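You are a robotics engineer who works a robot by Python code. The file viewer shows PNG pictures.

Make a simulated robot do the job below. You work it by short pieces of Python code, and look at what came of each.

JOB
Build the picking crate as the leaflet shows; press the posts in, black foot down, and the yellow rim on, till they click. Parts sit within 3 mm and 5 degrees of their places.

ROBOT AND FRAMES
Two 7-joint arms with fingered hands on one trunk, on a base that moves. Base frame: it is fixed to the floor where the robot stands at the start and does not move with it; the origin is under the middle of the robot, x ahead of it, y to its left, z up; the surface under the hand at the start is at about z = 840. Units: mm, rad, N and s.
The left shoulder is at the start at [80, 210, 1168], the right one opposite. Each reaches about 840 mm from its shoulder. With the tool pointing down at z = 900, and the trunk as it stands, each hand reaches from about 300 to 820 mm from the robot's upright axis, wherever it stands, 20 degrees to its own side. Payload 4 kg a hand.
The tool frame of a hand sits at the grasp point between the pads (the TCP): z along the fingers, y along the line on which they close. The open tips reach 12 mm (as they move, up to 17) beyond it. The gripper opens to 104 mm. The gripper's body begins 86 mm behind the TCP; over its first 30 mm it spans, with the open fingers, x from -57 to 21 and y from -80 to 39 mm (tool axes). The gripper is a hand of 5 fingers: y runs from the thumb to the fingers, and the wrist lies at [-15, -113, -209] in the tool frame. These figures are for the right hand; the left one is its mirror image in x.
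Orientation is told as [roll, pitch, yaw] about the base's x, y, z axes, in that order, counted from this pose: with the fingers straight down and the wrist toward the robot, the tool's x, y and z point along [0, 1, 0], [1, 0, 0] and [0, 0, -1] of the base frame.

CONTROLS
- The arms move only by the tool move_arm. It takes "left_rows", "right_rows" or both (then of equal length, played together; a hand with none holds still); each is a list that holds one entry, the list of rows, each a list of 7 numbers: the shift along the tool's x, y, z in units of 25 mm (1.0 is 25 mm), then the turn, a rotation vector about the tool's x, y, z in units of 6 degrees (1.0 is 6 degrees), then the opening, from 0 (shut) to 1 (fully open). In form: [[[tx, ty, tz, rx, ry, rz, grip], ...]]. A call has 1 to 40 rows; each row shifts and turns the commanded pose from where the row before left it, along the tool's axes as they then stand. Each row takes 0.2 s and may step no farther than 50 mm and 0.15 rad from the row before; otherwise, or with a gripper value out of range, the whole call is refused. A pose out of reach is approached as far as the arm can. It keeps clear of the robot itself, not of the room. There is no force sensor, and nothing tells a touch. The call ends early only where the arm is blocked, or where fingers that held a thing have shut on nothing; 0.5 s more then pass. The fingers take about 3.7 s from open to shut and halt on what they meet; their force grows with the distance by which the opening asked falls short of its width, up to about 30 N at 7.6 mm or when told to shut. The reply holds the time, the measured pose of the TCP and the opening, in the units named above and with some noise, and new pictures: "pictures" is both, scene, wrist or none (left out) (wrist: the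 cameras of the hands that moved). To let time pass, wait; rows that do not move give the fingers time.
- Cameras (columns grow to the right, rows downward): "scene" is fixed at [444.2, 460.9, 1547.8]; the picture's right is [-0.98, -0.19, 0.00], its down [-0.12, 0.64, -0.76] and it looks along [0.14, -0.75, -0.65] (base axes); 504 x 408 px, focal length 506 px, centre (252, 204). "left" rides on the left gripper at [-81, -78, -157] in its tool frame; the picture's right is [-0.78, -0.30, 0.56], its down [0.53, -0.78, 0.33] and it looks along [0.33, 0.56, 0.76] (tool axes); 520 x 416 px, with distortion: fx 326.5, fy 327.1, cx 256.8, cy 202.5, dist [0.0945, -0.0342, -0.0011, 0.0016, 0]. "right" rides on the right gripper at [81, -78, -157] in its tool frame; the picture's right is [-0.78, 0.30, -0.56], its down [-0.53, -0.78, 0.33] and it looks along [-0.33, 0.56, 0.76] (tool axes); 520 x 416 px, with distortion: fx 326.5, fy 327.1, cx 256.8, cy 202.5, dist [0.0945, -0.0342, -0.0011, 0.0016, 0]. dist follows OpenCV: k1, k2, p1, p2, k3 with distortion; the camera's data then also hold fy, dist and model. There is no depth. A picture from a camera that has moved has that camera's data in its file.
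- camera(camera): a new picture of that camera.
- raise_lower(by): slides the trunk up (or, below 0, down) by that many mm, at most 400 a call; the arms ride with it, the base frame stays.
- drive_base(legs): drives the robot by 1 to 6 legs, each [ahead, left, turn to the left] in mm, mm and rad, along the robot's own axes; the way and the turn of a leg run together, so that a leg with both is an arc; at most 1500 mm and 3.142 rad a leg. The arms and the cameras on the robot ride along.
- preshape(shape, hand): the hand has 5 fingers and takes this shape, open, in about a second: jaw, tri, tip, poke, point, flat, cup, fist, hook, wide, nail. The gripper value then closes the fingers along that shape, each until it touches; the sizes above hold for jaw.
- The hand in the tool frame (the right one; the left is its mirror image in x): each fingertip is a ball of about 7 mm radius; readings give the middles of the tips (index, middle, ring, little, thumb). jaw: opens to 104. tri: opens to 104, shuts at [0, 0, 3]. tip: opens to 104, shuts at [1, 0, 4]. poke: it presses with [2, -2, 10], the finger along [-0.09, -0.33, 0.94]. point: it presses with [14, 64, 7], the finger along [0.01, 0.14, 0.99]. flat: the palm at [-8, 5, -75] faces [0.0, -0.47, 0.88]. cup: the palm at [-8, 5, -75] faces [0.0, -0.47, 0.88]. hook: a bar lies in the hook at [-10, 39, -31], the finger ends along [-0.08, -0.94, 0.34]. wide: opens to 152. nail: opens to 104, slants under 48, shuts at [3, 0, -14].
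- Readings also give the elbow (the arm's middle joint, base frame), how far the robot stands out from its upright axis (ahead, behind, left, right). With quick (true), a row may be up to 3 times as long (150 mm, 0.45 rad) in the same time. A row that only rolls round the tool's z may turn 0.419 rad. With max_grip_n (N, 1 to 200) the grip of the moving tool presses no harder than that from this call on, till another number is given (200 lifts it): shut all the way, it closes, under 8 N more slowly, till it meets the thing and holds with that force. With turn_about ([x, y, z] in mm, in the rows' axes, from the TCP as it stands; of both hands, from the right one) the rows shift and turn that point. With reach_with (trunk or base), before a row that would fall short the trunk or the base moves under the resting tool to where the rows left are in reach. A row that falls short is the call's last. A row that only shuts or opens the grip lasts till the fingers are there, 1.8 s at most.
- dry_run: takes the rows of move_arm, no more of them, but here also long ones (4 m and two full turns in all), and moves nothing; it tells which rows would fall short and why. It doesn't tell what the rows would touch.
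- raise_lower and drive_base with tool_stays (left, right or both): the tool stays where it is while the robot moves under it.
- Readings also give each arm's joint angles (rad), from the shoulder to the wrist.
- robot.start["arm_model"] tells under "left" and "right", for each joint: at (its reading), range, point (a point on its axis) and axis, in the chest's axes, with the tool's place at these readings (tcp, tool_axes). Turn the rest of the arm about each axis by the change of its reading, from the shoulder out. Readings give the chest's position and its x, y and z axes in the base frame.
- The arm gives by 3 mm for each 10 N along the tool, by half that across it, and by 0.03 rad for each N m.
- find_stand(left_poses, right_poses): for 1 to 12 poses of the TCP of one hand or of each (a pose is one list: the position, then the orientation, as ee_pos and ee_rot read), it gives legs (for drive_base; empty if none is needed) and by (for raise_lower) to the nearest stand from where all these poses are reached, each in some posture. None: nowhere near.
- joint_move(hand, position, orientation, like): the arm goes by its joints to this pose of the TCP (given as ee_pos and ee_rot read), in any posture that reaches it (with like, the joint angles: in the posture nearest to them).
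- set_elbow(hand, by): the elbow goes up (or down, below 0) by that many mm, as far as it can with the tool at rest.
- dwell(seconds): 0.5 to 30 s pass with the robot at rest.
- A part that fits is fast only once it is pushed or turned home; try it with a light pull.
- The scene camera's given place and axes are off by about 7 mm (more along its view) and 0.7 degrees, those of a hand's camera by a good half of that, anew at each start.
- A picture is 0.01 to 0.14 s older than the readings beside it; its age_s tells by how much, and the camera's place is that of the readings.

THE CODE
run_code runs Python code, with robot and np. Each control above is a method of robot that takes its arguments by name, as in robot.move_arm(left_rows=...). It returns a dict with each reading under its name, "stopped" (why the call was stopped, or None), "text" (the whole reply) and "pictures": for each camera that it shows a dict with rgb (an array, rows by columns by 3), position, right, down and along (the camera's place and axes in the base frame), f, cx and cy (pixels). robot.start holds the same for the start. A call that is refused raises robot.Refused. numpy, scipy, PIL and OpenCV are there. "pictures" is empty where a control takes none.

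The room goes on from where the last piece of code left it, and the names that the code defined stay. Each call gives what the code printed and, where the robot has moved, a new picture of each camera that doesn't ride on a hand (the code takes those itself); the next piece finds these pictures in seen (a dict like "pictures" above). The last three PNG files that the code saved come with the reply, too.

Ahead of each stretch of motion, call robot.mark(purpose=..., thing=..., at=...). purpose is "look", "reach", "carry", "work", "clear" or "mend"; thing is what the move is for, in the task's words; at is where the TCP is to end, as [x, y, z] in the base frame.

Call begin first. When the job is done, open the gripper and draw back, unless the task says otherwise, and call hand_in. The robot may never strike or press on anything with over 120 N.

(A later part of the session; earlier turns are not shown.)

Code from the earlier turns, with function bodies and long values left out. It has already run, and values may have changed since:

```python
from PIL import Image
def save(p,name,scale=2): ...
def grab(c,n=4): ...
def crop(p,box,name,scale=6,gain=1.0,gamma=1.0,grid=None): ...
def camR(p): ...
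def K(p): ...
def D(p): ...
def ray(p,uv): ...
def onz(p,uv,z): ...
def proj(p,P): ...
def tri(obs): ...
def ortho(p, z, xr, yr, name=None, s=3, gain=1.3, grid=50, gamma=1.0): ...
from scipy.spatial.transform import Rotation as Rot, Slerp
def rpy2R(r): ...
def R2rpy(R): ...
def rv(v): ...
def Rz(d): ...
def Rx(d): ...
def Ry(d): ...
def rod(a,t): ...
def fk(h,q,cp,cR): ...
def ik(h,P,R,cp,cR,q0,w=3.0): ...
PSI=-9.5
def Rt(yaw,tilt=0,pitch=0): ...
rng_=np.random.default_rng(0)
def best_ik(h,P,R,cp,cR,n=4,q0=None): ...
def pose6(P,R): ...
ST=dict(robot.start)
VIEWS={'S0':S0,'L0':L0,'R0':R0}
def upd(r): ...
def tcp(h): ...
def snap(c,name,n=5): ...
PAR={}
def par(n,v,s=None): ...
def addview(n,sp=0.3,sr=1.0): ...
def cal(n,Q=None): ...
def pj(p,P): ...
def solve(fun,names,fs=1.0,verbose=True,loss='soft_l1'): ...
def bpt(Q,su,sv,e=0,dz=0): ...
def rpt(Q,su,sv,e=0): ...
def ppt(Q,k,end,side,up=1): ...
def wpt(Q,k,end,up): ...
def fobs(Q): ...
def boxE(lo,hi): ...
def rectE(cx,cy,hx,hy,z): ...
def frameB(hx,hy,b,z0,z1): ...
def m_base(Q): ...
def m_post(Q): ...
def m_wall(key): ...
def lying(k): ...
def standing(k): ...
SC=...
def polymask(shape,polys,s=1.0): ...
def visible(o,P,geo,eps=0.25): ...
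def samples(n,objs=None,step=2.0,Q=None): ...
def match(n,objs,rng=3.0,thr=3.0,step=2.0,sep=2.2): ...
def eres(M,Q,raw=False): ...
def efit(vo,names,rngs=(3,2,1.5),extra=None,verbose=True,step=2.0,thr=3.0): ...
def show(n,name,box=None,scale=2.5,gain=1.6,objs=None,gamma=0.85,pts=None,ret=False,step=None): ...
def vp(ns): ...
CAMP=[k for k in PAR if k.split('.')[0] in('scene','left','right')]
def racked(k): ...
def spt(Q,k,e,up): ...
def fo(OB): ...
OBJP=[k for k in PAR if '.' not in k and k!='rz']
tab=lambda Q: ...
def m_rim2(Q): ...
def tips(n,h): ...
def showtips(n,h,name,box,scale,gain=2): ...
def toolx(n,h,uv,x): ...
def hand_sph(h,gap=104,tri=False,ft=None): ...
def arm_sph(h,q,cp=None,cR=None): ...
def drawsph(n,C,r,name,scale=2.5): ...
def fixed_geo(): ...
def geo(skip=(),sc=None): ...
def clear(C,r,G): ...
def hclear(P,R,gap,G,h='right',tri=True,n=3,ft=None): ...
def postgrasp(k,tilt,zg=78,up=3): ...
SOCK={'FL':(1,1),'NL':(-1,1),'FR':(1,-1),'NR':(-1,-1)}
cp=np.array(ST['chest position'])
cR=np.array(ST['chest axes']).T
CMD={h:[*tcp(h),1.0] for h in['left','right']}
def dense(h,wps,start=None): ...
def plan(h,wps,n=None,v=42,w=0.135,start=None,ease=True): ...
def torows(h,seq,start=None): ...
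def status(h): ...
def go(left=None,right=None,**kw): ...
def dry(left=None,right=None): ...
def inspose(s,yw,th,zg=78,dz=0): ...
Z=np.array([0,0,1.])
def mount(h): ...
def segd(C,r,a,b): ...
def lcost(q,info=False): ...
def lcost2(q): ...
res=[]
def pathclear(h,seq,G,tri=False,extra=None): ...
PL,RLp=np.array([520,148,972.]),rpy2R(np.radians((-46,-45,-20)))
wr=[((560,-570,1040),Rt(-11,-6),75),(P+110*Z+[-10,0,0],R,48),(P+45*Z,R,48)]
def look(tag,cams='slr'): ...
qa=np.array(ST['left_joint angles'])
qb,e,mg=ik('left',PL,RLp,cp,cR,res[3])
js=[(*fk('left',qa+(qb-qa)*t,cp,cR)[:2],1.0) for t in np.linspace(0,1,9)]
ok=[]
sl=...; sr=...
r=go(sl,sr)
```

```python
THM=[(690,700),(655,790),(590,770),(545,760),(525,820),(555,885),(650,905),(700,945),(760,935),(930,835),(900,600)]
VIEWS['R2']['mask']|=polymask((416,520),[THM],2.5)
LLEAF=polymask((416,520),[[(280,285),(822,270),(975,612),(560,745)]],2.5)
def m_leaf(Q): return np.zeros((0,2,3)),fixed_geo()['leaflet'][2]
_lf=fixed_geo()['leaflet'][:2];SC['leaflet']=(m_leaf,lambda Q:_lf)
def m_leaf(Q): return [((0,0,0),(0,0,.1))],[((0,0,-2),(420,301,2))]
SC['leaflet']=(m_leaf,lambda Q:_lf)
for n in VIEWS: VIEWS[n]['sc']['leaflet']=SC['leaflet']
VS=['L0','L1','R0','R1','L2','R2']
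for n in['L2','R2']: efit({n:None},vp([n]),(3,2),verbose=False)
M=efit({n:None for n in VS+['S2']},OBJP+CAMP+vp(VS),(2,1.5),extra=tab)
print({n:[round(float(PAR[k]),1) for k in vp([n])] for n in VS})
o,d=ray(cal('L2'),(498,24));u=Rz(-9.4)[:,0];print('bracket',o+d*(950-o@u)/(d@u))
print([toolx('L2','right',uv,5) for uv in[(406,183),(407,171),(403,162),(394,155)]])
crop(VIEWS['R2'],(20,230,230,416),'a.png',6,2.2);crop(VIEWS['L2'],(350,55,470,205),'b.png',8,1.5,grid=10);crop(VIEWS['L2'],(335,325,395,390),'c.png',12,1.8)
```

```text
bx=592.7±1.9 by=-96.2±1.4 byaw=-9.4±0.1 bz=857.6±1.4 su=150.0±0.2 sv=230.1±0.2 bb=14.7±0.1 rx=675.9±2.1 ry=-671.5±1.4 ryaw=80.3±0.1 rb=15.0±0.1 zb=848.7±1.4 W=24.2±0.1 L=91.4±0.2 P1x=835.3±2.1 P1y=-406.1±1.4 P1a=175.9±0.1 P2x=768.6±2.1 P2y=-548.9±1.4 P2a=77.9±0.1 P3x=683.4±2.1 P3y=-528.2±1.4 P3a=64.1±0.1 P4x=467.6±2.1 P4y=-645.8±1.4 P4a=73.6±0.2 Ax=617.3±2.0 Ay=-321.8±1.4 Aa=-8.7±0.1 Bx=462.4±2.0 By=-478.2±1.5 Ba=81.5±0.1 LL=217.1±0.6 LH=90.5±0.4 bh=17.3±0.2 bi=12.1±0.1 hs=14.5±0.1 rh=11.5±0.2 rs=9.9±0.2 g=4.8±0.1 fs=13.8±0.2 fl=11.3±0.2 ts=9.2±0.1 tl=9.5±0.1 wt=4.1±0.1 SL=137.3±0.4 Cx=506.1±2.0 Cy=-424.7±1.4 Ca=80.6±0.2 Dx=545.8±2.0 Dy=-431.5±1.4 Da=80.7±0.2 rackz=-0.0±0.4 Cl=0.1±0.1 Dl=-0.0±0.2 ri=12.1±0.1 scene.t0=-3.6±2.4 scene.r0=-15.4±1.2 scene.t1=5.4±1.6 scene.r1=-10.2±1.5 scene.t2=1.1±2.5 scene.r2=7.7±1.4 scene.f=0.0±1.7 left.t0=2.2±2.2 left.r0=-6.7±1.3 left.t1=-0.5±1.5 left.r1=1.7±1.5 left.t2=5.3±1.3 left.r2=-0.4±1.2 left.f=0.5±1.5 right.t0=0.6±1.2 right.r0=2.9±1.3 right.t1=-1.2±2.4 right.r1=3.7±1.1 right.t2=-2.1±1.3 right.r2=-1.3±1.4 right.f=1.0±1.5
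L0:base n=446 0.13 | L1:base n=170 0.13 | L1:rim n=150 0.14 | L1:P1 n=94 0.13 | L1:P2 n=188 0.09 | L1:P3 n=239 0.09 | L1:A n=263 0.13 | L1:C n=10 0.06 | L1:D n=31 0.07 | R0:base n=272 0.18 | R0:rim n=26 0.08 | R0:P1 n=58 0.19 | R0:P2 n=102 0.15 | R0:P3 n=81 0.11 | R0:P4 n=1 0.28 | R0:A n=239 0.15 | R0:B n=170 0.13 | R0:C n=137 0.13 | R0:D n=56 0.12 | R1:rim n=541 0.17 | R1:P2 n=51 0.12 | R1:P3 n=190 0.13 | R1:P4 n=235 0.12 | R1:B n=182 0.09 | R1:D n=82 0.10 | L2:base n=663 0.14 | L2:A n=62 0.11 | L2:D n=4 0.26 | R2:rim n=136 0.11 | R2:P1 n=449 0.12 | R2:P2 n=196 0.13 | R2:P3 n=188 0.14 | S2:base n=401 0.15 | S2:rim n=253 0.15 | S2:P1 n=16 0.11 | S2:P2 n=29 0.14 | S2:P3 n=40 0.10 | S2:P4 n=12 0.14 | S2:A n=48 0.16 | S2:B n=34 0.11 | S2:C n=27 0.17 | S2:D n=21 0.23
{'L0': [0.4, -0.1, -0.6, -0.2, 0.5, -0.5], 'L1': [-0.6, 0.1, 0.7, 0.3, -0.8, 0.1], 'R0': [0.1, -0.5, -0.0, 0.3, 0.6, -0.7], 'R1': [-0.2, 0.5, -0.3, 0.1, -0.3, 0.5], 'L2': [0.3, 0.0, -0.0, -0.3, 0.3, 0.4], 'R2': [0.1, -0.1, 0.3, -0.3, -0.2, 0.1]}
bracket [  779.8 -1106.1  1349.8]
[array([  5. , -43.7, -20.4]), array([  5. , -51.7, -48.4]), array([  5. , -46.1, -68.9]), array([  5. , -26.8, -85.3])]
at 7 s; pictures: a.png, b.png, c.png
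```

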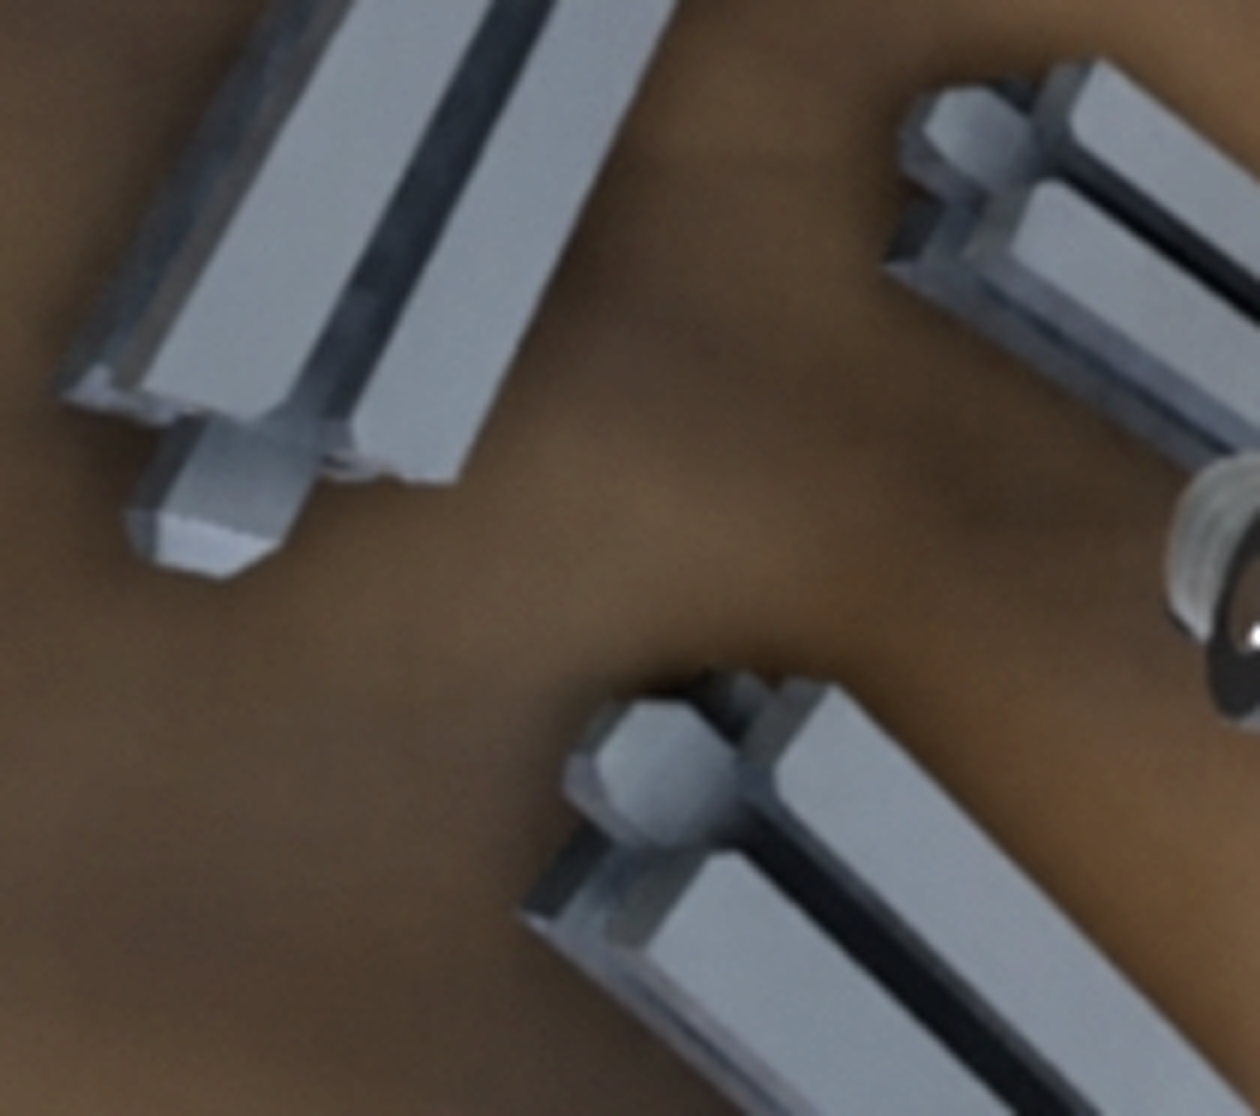

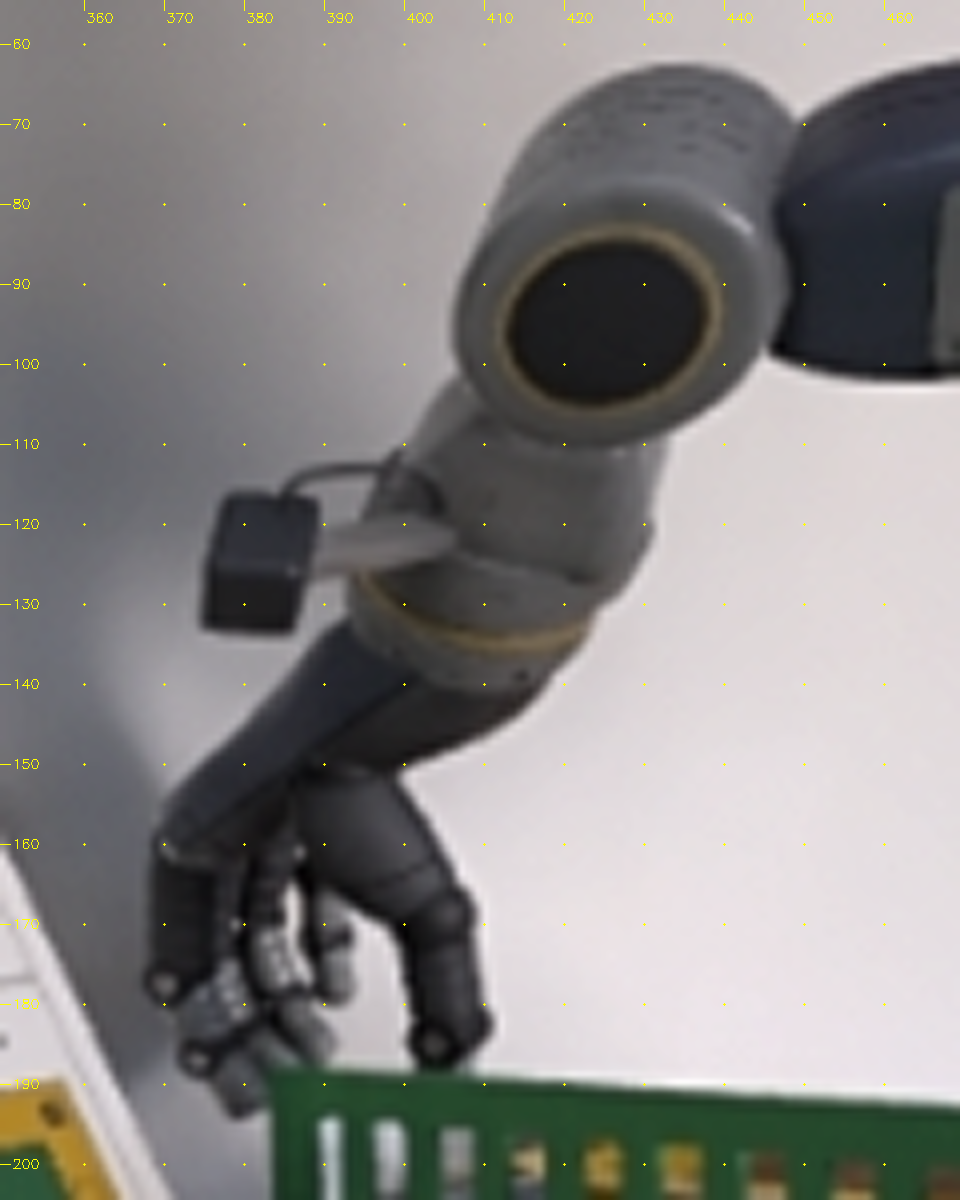

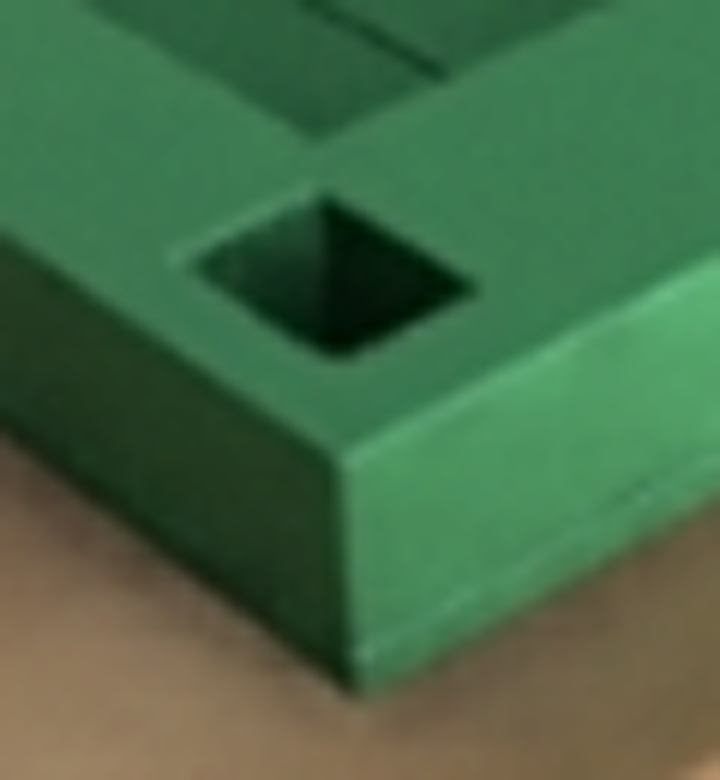

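```python
Pn,Rn=tcp('right')
for a,b in[((404,185),(229,331)),((404,168),(287,345))]: print((tri([(cal('L2'),a),(cal('R2'),b)])[0]-Pn)@Rn)
def est(h,n=None):
    P,R=tcp(h)
    if n is None: return P,R
    tm,Rm=mount(h);Q=dict(PAR)
    for k in CAMP: Q[k]=0
    p=cal(n,Q);R2=p['R']@Rm.T;P2=p['position']-R2@tm
    return (P+P2)/2,Rot.from_matrix([R,R2]).mean().as_matrix()
OFF={'right':[np.zeros(3),np.eye(3)],'left':[np.zeros(3),np.eye(3)]}
def setoff(h,n=None):
    P,R=est(h,n);OFF[h]=[P-CMD[h][0],R@CMD[h][1].T];print('off',OFF[h][0],np.degrees(Rot.from_matrix(OFF[h][1]).as_rotvec()).round(2).tolist())
def W(P,R,g=None,h='right'): return (np.array(P,float)-OFF[h][0],None if R is None else OFF[h][1].T@R,g)
def hold(h,g,n=1): return [(CMD[h][0],CMD[h][1],g/104.)]*n
setoff('right','R2')
P,R=postgrasp('P2',14,76);P=P-1.0*Z
sr=plan('right',[W(P,R,46)],v=20);sr+=[(sr[-1][0],sr[-1][1],0.0)]*2
robot.mark(purpose='reach',thing='post',at=P.tolist())
r=go(right=sr);print(ST['right_fingertips'])
look('3');show('R3','a.png')
```

```text
[  9.3 -41.3 -17.2]
[  4.6 -45.6 -55.2]
off [-1.5  0.9  2.1] [0.16, -0.07, 0.37]
right t 10.2 pos [ 785.2 -473.5  863.6] err [-1.   1.2  2.5] rot err [0.27, 0.08, 0.18] gap 15.0 q [0.098, 1.279, -1.183, 0.579, 0.557, -1.073, 0.552] elbow [393.4, -509.8, 1076.5]
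[[1.6, 15.3, 4.4], [-11.5, 12.8, 2.9], [-26.6, 10.4, -0.5], [-42.9, 10.1, -12.2], [2.5, -16.9, 1.3]]
at 10 s; pictures: scene, a.png
```

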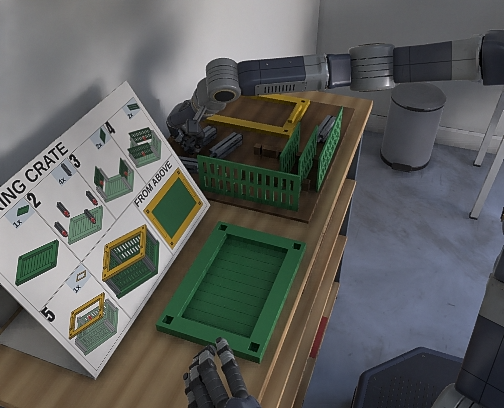

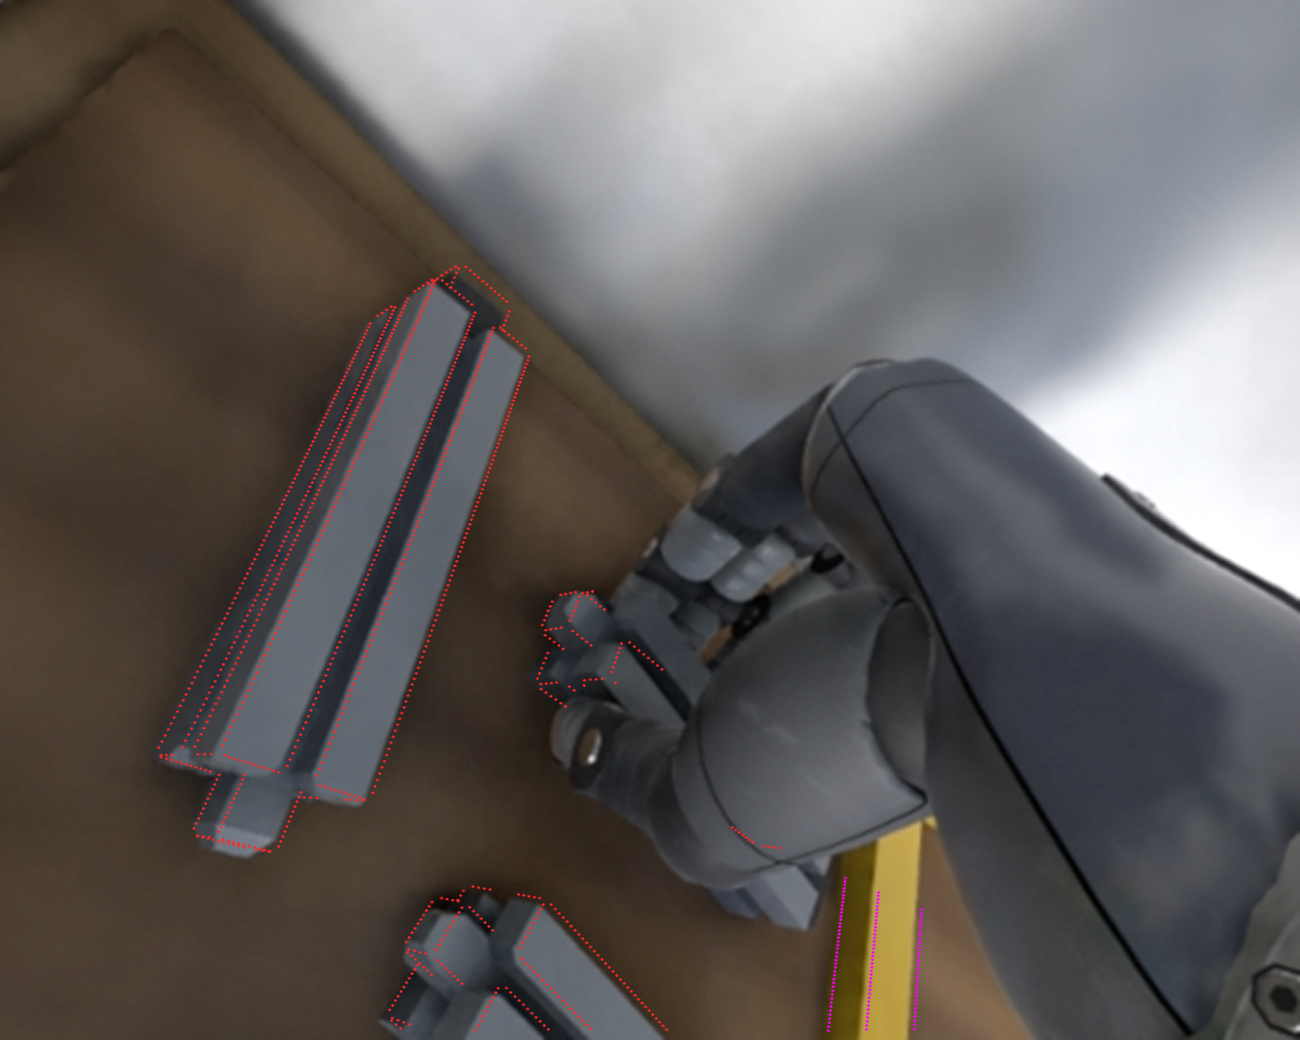

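```python
def hand_sph(h,gap=104,tri=False,ft=None):
    S=[((-15,-113,-209),55),((-15,-80,-165),42),((-15,-56,-132),38),((81,-78,-157),22),((86,-86,-168),22),((50,-78,-157),16)]
    for x in(-39,-17,4):
        for y,z in[(-25,-105),(-3,-92),(18,-76)]: S.append(((x,y,z),19))
    def seg(a,b,r0,r1,n):
        for t in np.linspace(0,1,n): S.append((tuple(np.array(a)*(1-t)+np.array(b)*t),r0*(1-t)+r1*t))
    for i,(x,z) in enumerate([(6,4),(-11,4),(-28,0),(-43,-15)]):
        y=gap/2+7.5 if(not tri or i<2) else 59
        if ft is not None: x,y,z=ft[i]; x=x if h=='right' else -x
        pip=(x,31+(y-7)*0.36,-35 if i<3 else -44);seg((x,28,-68),pip,10,9,4);seg(pip,(x,y,z),9,7,7)
    t=(0,-gap/2-7.5,3) if ft is None else (ft[4][0]*(1 if h=='right' else -1),ft[4][1],ft[4][2])
    mcp=(3,np.interp(-t[1],[8,17,32,59],[-34,-40,-45,-44]),-52);ip=(1,np.interp(-t[1],[8,17,32,59],[-20,-28,-41,-55]),-18)
    seg((3,-27,-82),mcp,16,12,4);seg(mcp,ip,11,9.5,4);seg(ip,t,9.5,8,3)
    C=np.array([s[0] for s in S],float);r=np.array([s[1] for s in S],float)
    if h=='left': C[:,0]*=-1
    return C,r
def free(k,tag,R,t,piv=(0,0,0),views=None,sp=5,sr=5):
    nm=f'{k}_{tag}';piv=np.array(piv,float);R=R.copy();t=np.array(t,float)
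    for i in range(3): par(f'{nm}t{i}',0,sp);par(f'{nm}r{i}',0,sr)
    def pf(Q):
        r=np.radians([Q[f'{nm}r{i}'] for i in range(3)]);a=np.linalg.norm(r);R2=(rod(r/a,a) if a>1e-12 else np.eye(3))@R
        return R2,t+R@piv+[Q[f'{nm}t{i}'] for i in range(3)]-R2@piv
    SC[k]=(SC[k][0],pf)
    for n in views or [c+tag for c in 'SLR']:
        if n in VIEWS: VIEWS[n]['sc'][k]=SC[k]
    return [f'{nm}{a}{i}' for a in'tr' for i in range(3)]
def pose(k): return SC[k][1](PAR)
RM_POST=polymask((416,520),[[(1300,590),(940,350),(840,355),(715,450),(640,540),(605,595),(680,610),(715,670),(680,725),(600,690),(545,700),(545,760),(650,850),(680,895),(760,895),(920,835),(1030,1040),(1300,1040)]],2.5)
VIEWS['R3']['mask']=RM_POST
efit({'R3':['P1','P3','rim']},vp(['R3']))
R,t=pose('P2');c=t+R@[0,0,76];R=Rz(-13)@R
nm=free('P2','3',R,c-R@[0,0,76],(0,0,76))
efit({'R3':['P2'],'S3':['P2']},nm,(6,4,2.5,1.5),thr=2)
show('R3','a.png',(200,220,370,390),7,2.5);crop(VIEWS['R3'],(200,220,370,390),'b.png',7,2.5);show('S3','c.png',(160,100,250,170),10)
```

```text
R3:rim n=110 0.08 | R3:P1 n=571 0.14 | R3:P3 n=115 0.15
P2_3t0=-1.6±0.4 P2_3t1=3.1±0.8 P2_3t2=1.6±0.9 P2_3r0=-0.3±0.4 P2_3r1=-3.6±0.5 P2_3r2=1.2±0.3
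R3:P2 n=115 0.14 | S3:P2 n=21 0.22
at 10 s; pictures: a.png, b.png, c.png
```

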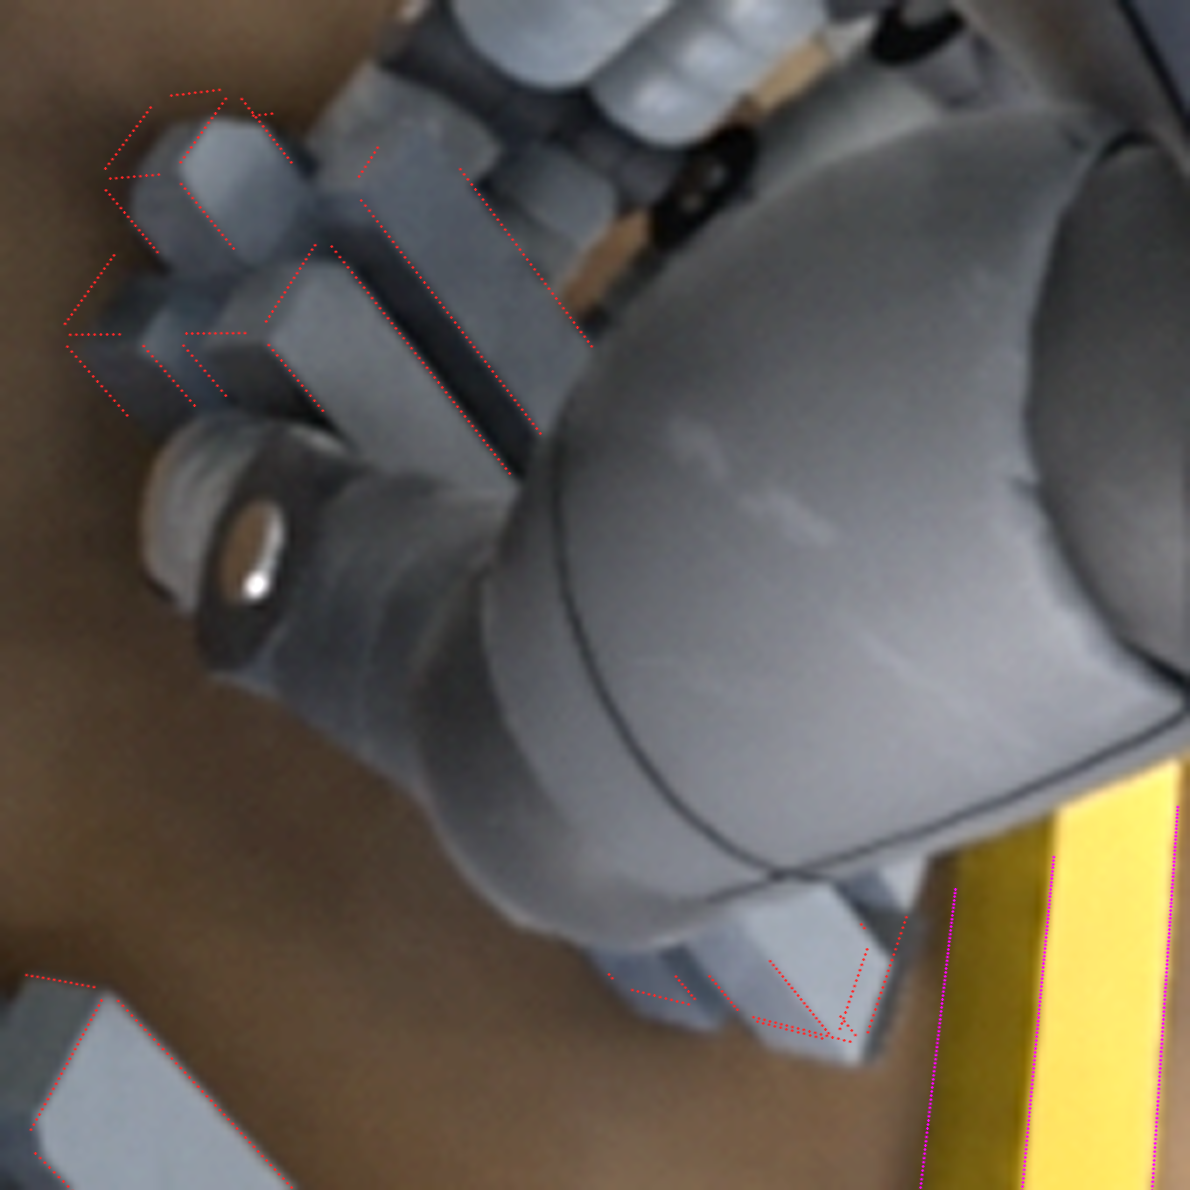

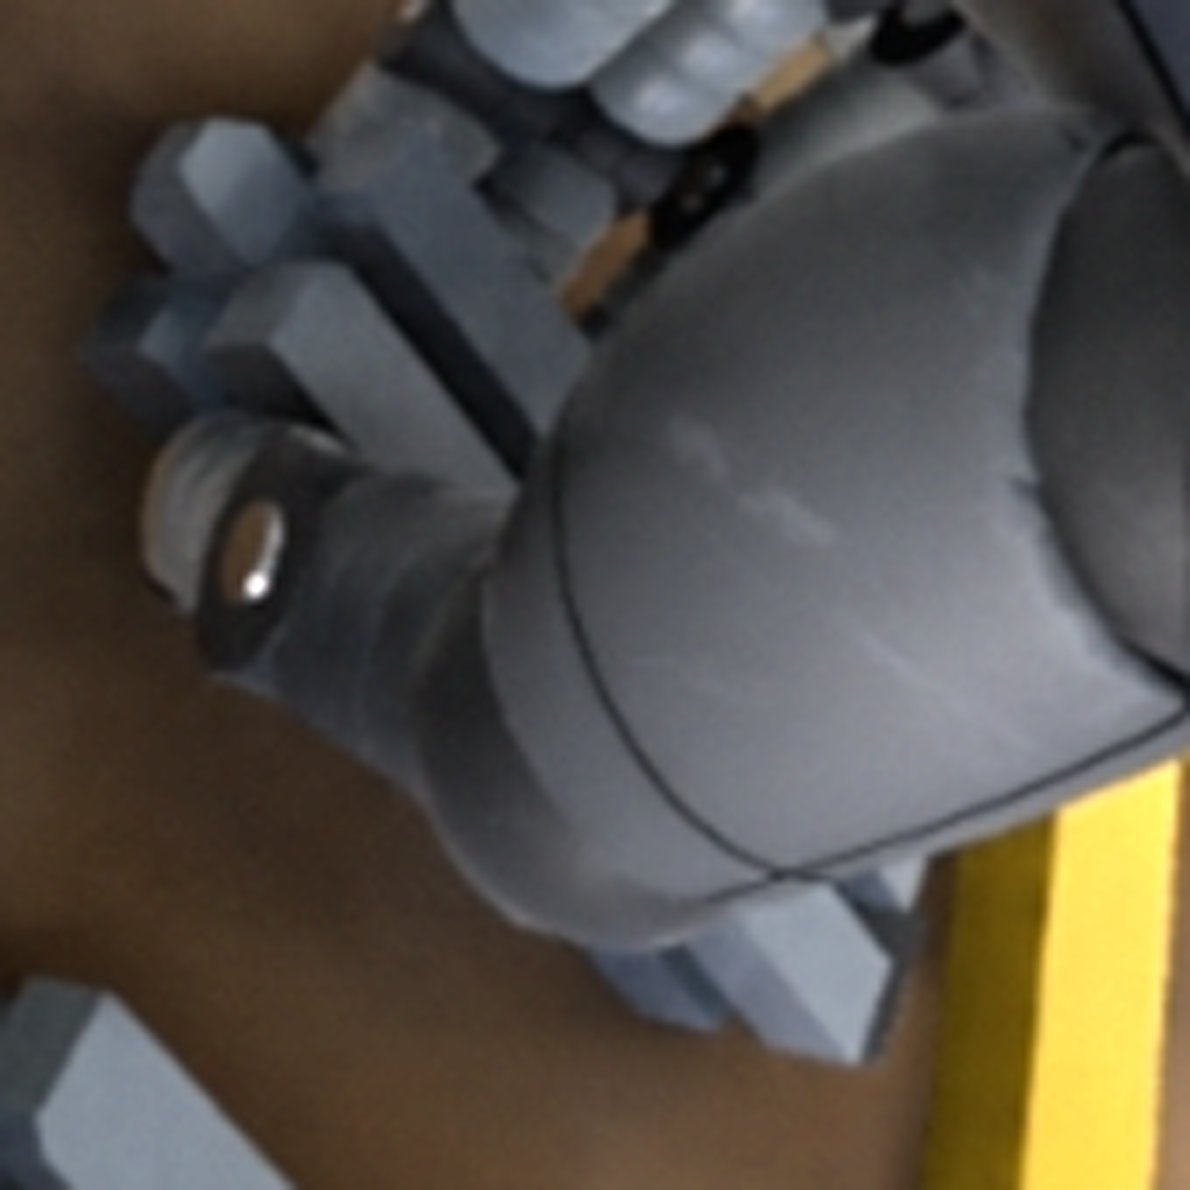

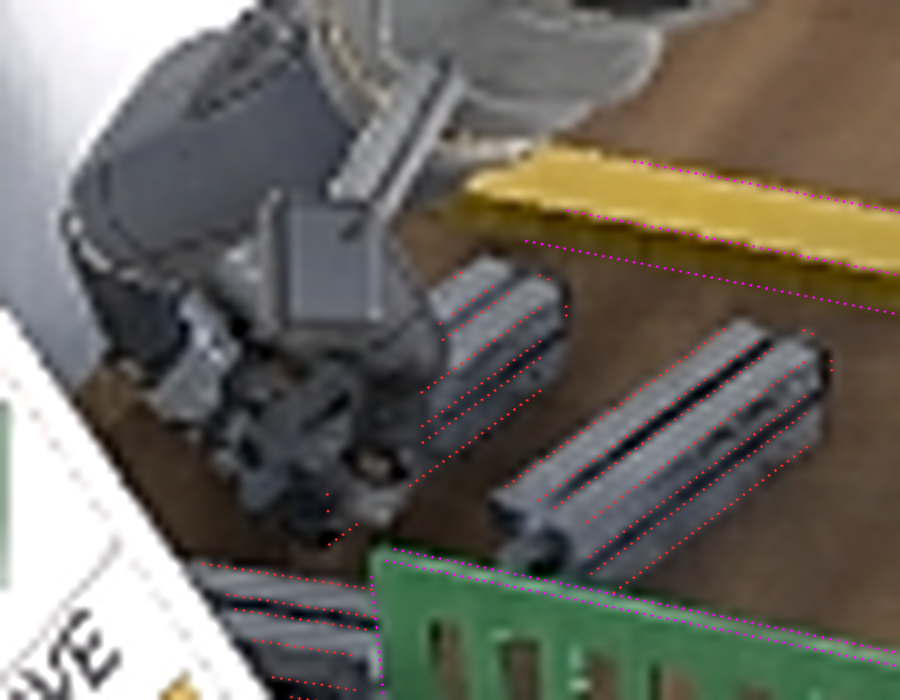

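```python
def _post(Q):
    w,g,L=Q['W']/2,Q['g']/2,Q['L'];E=[]
    for a in(-1,1):
        for c in(-1,1):
            for x,y,l in[(w,w,L),(g,w,L-2),(w,g,L-2)]: E.append(((a*x,c*y,0),(a*x,c*y,l)))
            for z,gg in((0,g),(L,g+1.5)): E+=[((a*gg,c*w,z),(a*w,c*w,z)),((a*w,c*gg,z),(a*w,c*w,z))]
    f=Q['fs']/2;t=Q['ts']/2;cf=Q['cf'];ct=Q['ct'];fl=Q['fl'];tl=Q['tl']
    for a in(-1,1):
        for c in(-1,1): E+=[((a*f,c*f,0),(a*f,c*f,cf-fl)),((a*t,c*t,L),(a*t,c*t,L+tl-ct))]
    E+=rectE(0,0,f,f,cf-fl)+rectE(0,0,f-cf,f-cf,-fl)+rectE(0,0,t,t,L+tl-ct)+rectE(0,0,t-ct,t-ct,L+tl)
    return E,[((-w,-w,0),(w,w,L)),((-f,-f,cf-fl),(f,f,1)),((cf-f,cf-f,-fl),(f-cf,f-cf,1)),((-t,-t,L-1),(t,t,L+tl-ct)),((ct-t,ct-t,L-1),(t-ct,t-ct,L+tl))]
m_post.__code__=_post.__code__
par('cf',2,.5);par('ct',2,.5);par('fl',12,1);par('tl',10.5,1)
def escore(vo,thr=2.5):
    M=[m for n,objs in vo.items() for m in match(n,objs,1.5,thr,2.0)]
    return sum((np.exp(-(e/0.5)**2)*m['w']**2).sum() for m,e in zip(M,eres(M,PAR,True))) if M else 0
def mfit(vo,names,n=10,sp=2.0,sr=1.5,extra=None,thr=2.5):
    best=None;x0=np.array([PAR[k] for k in names]);sc=np.array([sp if k[-2]=='t' else sr for k in names]);ss=[]
    for i in range(n):
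        xb=x0 if(best is None or i<n*0.6) else best[1]
        PAR.update(zip(names,xb+(rng_.normal(size=len(names))*sc if i else 0)))
        try: efit(vo,names,(5,3,1.5),extra=extra,verbose=False,thr=thr,step=3)
        except Exception as e: continue
        s=escore(vo,thr);ss.append(round(s))
        if best is None or s>best[0]: best=(s,np.array([PAR[k] for k in names]))
    PAR.update(zip(names,best[1]));print(ss);return efit(vo,names,(1.5,1.2),extra=extra,thr=thr)
VS=['L0','L1','R0','R1','L2','R2','R3'];vo={n:None for n in VS+['S2']};vo['R3']=['P1','P3','rim'];OBJP+=['cf','ct']
M=efit(vo,OBJP+CAMP+vp(VS),(2,1.5),extra=tab,verbose=False);print({k:round(float(PAR[k]),1) for k in['W','L','g','fs','fl','ts','tl','cf','ct','hs','bz','zb']})
mfit({'R3':['P2'],'S3':['P2']},nm)
def inhand(k,n):
    P,R=est('right',n);Ro,t=pose(k);return R.T@Ro,(t-P)@R
Rh,th=inhand('P2','R3');np.set_printoptions(precision=2);print(Rh,th,th+Rh@[0,0,76])
show('R3','a.png',(200,220,370,390),7,2.5)
```

```text
{'W': 24.2, 'L': 91.5, 'g': 4.9, 'fs': 14.0, 'fl': 12.0, 'ts': 9.2, 'tl': 10.0, 'cf': 1.9, 'ct': 2.1, 'hs': 14.5, 'bz': 857.7, 'zb': 848.8}
[23, 20, 7, 20, 25, 20, 25, 23, 26, 23]
P2_3t0=-2.2±0.3 P2_3t1=0.5±0.6 P2_3t2=1.2±0.6 P2_3r0=-1.5±0.4 P2_3r1=-3.0±0.4 P2_3r2=0.3±0.2
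R3:P2 n=136 0.13 | S3:P2 n=23 0.19
[[ 0.23  0.23  0.95]
 [ 0.06 -0.97  0.22]
 [ 0.97  0.01 -0.23]] [-72.85 -19.06  19.46] [-0.81 -2.53  1.76]
at 10 s; pictures: a.png
```

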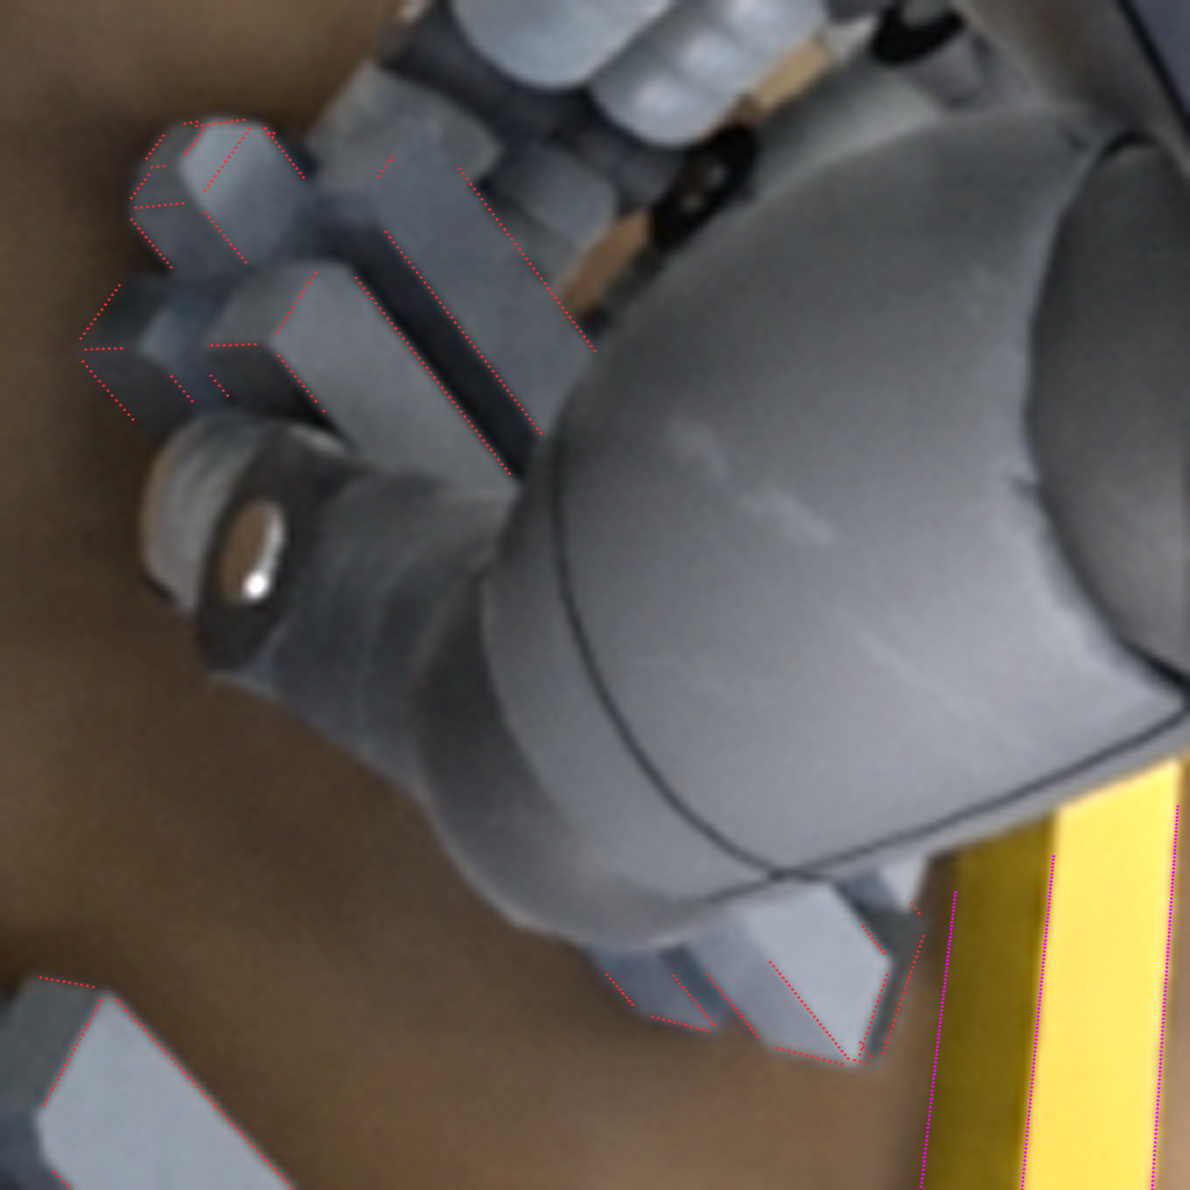

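```python
np.set_printoptions(precision=1)
def chest(): return np.array(ST['chest position']),np.array(ST['chest axes']).T
def target(Rh,th,Ro,to,Rnear,sym=4):
    c=[]
    for i in range(sym):
        R=Ro@Rz(360/sym*i)@Rh.T;c.append((Rot.from_matrix(R.T@Rnear).magnitude(),i,to-R@th,R))
    return min(c)[2:]
def sock(s,dz=0): R,t=pose('base');a,b=SOCK[s];return R,t+R@[a*75,b*115,dz]
def simarm(h,seq,G,q=None):
    cp,cR=chest();q=np.array(ST[h+'_joint angles']) if q is None else q;best=(1e9,)
    for i,(P,R,g) in enumerate(seq):
        q,e,mg=ik(h,P,R,cp,cR,q,w=0.1);k,(d,j)=clear(*arm_sph(h,q),G)[0]
        if d<best[0]: best=(d,k,i,j)
    return best,np.round(q,2),fk(h,q,cp,cR)[2][3]
def postsph(Rh,th): return np.array([th+Rh@[0,0,z] for z in np.linspace(0,90,8)]),np.full(8,17.)
Pi,Ri=target(Rh,th,*sock('FL'),Rt(PSI,76));print(Pi,np.degrees(R2rpy(Ri)))
P0_,R0_=est('right');sl_=Slerp([0,1],Rot.from_matrix([R0_,Ri]))
wr=[W(P0_+[-5,0,70],R0_),W(P0_+[-45,30,180],sl_(0.2).as_matrix()),W((685,-230,1085),sl_(0.7).as_matrix()),W(Pi+[0,-10,85],Ri),W(Pi+45*Z,Ri)]
sr=plan('right',wr);print(len(sr),dry(right=sr));G=geo(('P2',))
print(pathclear('right',sr[2:],G,extra=postsph(Rh,th)));print(simarm('right',sr+[W(Pi,Ri,0)],G),hclear(Pi,Ri,24,G,tri=False))
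```

```text
[687.5   3.  935.4] [ 76.2 -12.6  -5.9]
19 every row is in reach
[('base', (26, 16, 70)), ('table', (43, 16, 70)), ('leaflet', (50, 16, 51)), ('A', (62, 7, 70)), ('room', (63, 0, 18))]
((10, 'A', 19, 14), array([-0.3,  0.9, -1. ,  0.9,  0.7,  0.1,  1.2]), array([ 344.5, -410.5,  962.8])) [('leaflet', (29, 51)), ('base', (33, 0)), ('table', (50, 0))]
at 10 s; pictures: scene
```

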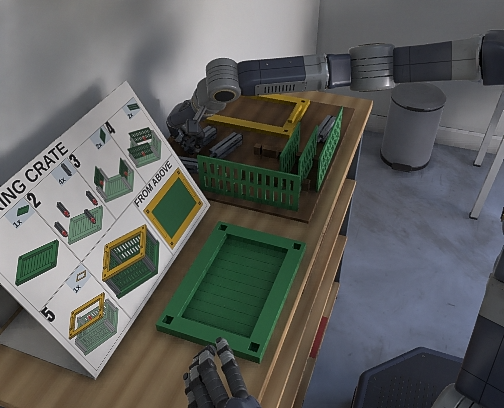

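```python
def elbowscan(P,R,G,q):
    cp,cR=chest();out=[]
    for j3 in(-1.6,-1.2,-0.8,-0.4,0,0.4):
        qq=q.copy();qq[2]=j3
        for _ in range(3): qq,e,mg=ik('right',P,R,cp,cR,qq,w=0.01);qs=qq.copy();qq[2]=j3
        out.append((fk('right',qs,cp,cR)[2][3].round().tolist(),clear(*arm_sph('right',qs),G)[0],round(e)))
    return out
for s,yw in[('FL',0),('NL',0),('FR',-90),('NR',-90)]:
    Pi,Ri=target(Rh,th,*sock(s),Rt(PSI+yw,76));sl_=Slerp([0,1],Rot.from_matrix([R0_,Ri]))
    wr=[W(P0_+[-5,0,70],R0_),W(P0_+[-45,30,180],sl_(0.2).as_matrix()),W(np.r_[((P0_+Pi)/2)[:2]+[-30,0],1085],sl_(0.6).as_matrix()),W(Pi+[0,-10,95],Ri),W(Pi+45*Z,Ri)]
    sr=plan('right',wr);print(s,len(sr),dry(right=sr+[W(Pi,Ri,0)]))
    b=simarm('right',sr+[W(Pi,Ri,0)],G);print(b,hclear(Pi,Ri,24,G,tri=False))
    if yw==0: print(elbowscan(Pi,Ri,G,b[1]))
```

```text
FL 19 every row is in reach
((10, 'A', 19, 14), array([-0.3,  0.8, -1. ,  0.9,  0.7,  0.1,  1.3]), array([ 343.9, -410. ,  962.3])) [('leaflet', (29, 51)), ('base', (33, 0)), ('table', (50, 0))]
[([348.0, -414.0, 967.0], ('A', (9, 14)), 0), ([346.0, -412.0, 964.0], ('A', (9, 14)), 0), ([345.0, -411.0, 963.0], ('A', (10, 14)), 0), ([343.0, -410.0, 962.0], ('A', (10, 14)), 0), ([343.0, -409.0, 961.0], ('A', (11, 14)), 0), ([269.0, -300.0, 930.0], ('base', (38, 17)), 0)]
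NL 20 every row is in reach
((58, 'B', 12, 6), array([-0.4,  0.4, -0.7,  1.4, -0.4, -0.2,  1.9]), array([ 227.5, -404.8,  885.5])) [('base', (39, 58)), ('table', (55, 58)), ('board', (118, 0))]
[([295.0, -446.0, 922.0], ('table', (71, 17)), 0), ([258.0, -426.0, 898.0], ('table', (71, 17)), 0), ([233.0, -409.0, 888.0], ('table', (71, 17)), 0), ([215.0, -394.0, 882.0], ('table', (71, 17)), 0), ([200.0, -380.0, 879.0], ('table', (71, 17)), 0), ([185.0, -365.0, 878.0], ('table', (71, 17)), 0)]
FR 19 every row is in reach
((49, 'base', 19, 17), array([-0.6,  0.7, -0.7,  0.9, -1.1, -1.8,  2.9]), array([ 302. , -343.4,  935.9])) [('base', (41, 6)), ('A', (46, 51)), ('table', (52, 0))]
NR 19 every row is in reach
((56, 'B', 11, 6), array([-1.2,  0.4, -0.1,  1.3, -1.5, -1.9,  2.7]), array([ 184.6, -328.8,  886.1])) [('base', (43, 58)), ('table', (55, 58)), ('A', (75, 46))]
at 10 s; pictures: scene
```

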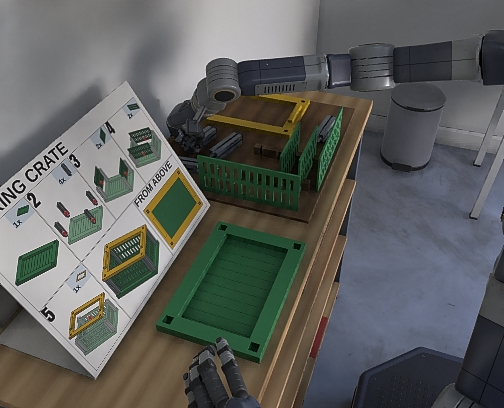

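```python
Pi,Ri=target(Rh,th,*sock('NL'),Rt(PSI,76));sl_=Slerp([0,1],Rot.from_matrix([R0_,Ri]))
wr=[W(P0_+[-5,0,70],R0_),W(P0_+[-45,30,180],sl_(0.2).as_matrix()),W((630,-220,1085),sl_(0.65).as_matrix()),W(Pi+[0,-10,95],Ri),W(Pi+26*Z,Ri)]
sr=plan('right',wr,22);txt=dry(right=sr);print(txt,pathclear('right',sr[2:],G,extra=postsph(Rh,th)))
assert txt.strip()=='every row is in reach'
robot.mark(purpose='carry',thing='post',at=(Pi+26*Z).tolist())
go(right=sr);print(ST['right_fingertips'])
def heldfit(k,tag,Rh,th,piv,mask,refs,multi=0,cams='SLR'):
    if mask is not None: VIEWS['R'+tag]['mask']=mask.copy()
    P,R=est('right','R'+tag);nm=free(k,tag,R@Rh,P+R@th,piv,sp=3,sr=3)
    for c in 'LR': efit({c+tag:refs},vp([c+tag]),(4,2.5,1.5))
    P,R=est('right','R'+tag);nm=free(k,tag,R@Rh,P+R@th,piv,sp=3,sr=3)
    vo={c+tag:[k] for c in cams}
    if multi: mfit(vo,nm,multi)
    else: efit(vo,nm,(4,2.5,1.5),thr=2.5)
    return nm
def rel(k,Ro,to):
    R,t=pose(k);r=min([Rot.from_matrix(Ro.T@R@Rz(90*i)).as_rotvec() for i in range(4)],key=np.linalg.norm)
    print(k,'offset (u,v,z)',((t-to)@Ro).round(2).tolist(),'rot',np.degrees(r).round(2).tolist())
def show3(tag,P,name='a.png',half=(60,80,60),objs=None,gain=1.9,cams='SLR',size=620):
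    ims=[]
    for c,hm in zip(cams,half):
        p=cal(c+tag);u=pj(p,P)[0];hp=int(hm*p['f']/((P-p['position'])@p['along']));im=show(c+tag,None,(u[0]-hp,u[1]-hp,u[0]+hp,u[1]+hp),size/2/hp,gain,objs,ret=True)[:size,:size]
        o=np.zeros((size,size,3),np.uint8);o[:im.shape[0],:im.shape[1]]=im;ims.append(o)
    Image.fromarray(np.hstack(ims)).save(name)
look('4');nm=heldfit('P2','4',Rh,th,(0,0,45),RM_POST,['base','A'],5);rel('P2',*sock('NL'))
show3('4',sock('NL',45)[1],half=(75,85,70));show('R4','b.png')
```

```text
every row is in reach [('base', (7, 19, 70)), ('table', (24, 19, 70)), ('room', (61, 0, 18)), ('A', (65, 8, 70)), ('P3', (75, 0, 70))]
right t 15.1 pos [538.3  28.7 961.6] err [-2.7  2.2  2.3] rot err [-0.11, -0.15, 0.09] gap 12.4 q [-0.367, 0.447, -0.766, 1.461, -0.335, -0.333, 1.876] elbow [242.0, -407.4, 892.2]
[[4.0, 14.1, 3.7], [-12.0, 13.0, 3.6], [-27.6, 11.8, 0.7], [-42.9, 10.1, -12.2], [-0.2, -17.7, 3.0]]

L4:base n=605 0.14 | L4:A n=24 0.08

R4:base n=194 0.25
[24, 21, 18, 34, 35]
P2_4t0=1.9±0.1 P2_4t1=2.8±0.1 P2_4t2=1.9±0.1 P2_4r0=-1.6±0.1 P2_4r1=-6.8±0.1 P2_4r2=1.9±0.4
S4:P2 n=51 0.50 | L4:P2 n=211 0.16 | R4:P2 n=47 0.45
P2 offset (u,v,z) [6.28, 4.09, 27.93] rot [-0.76, -7.08, 1.64]
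at 15 s; pictures: scene, a.png, b.png
```

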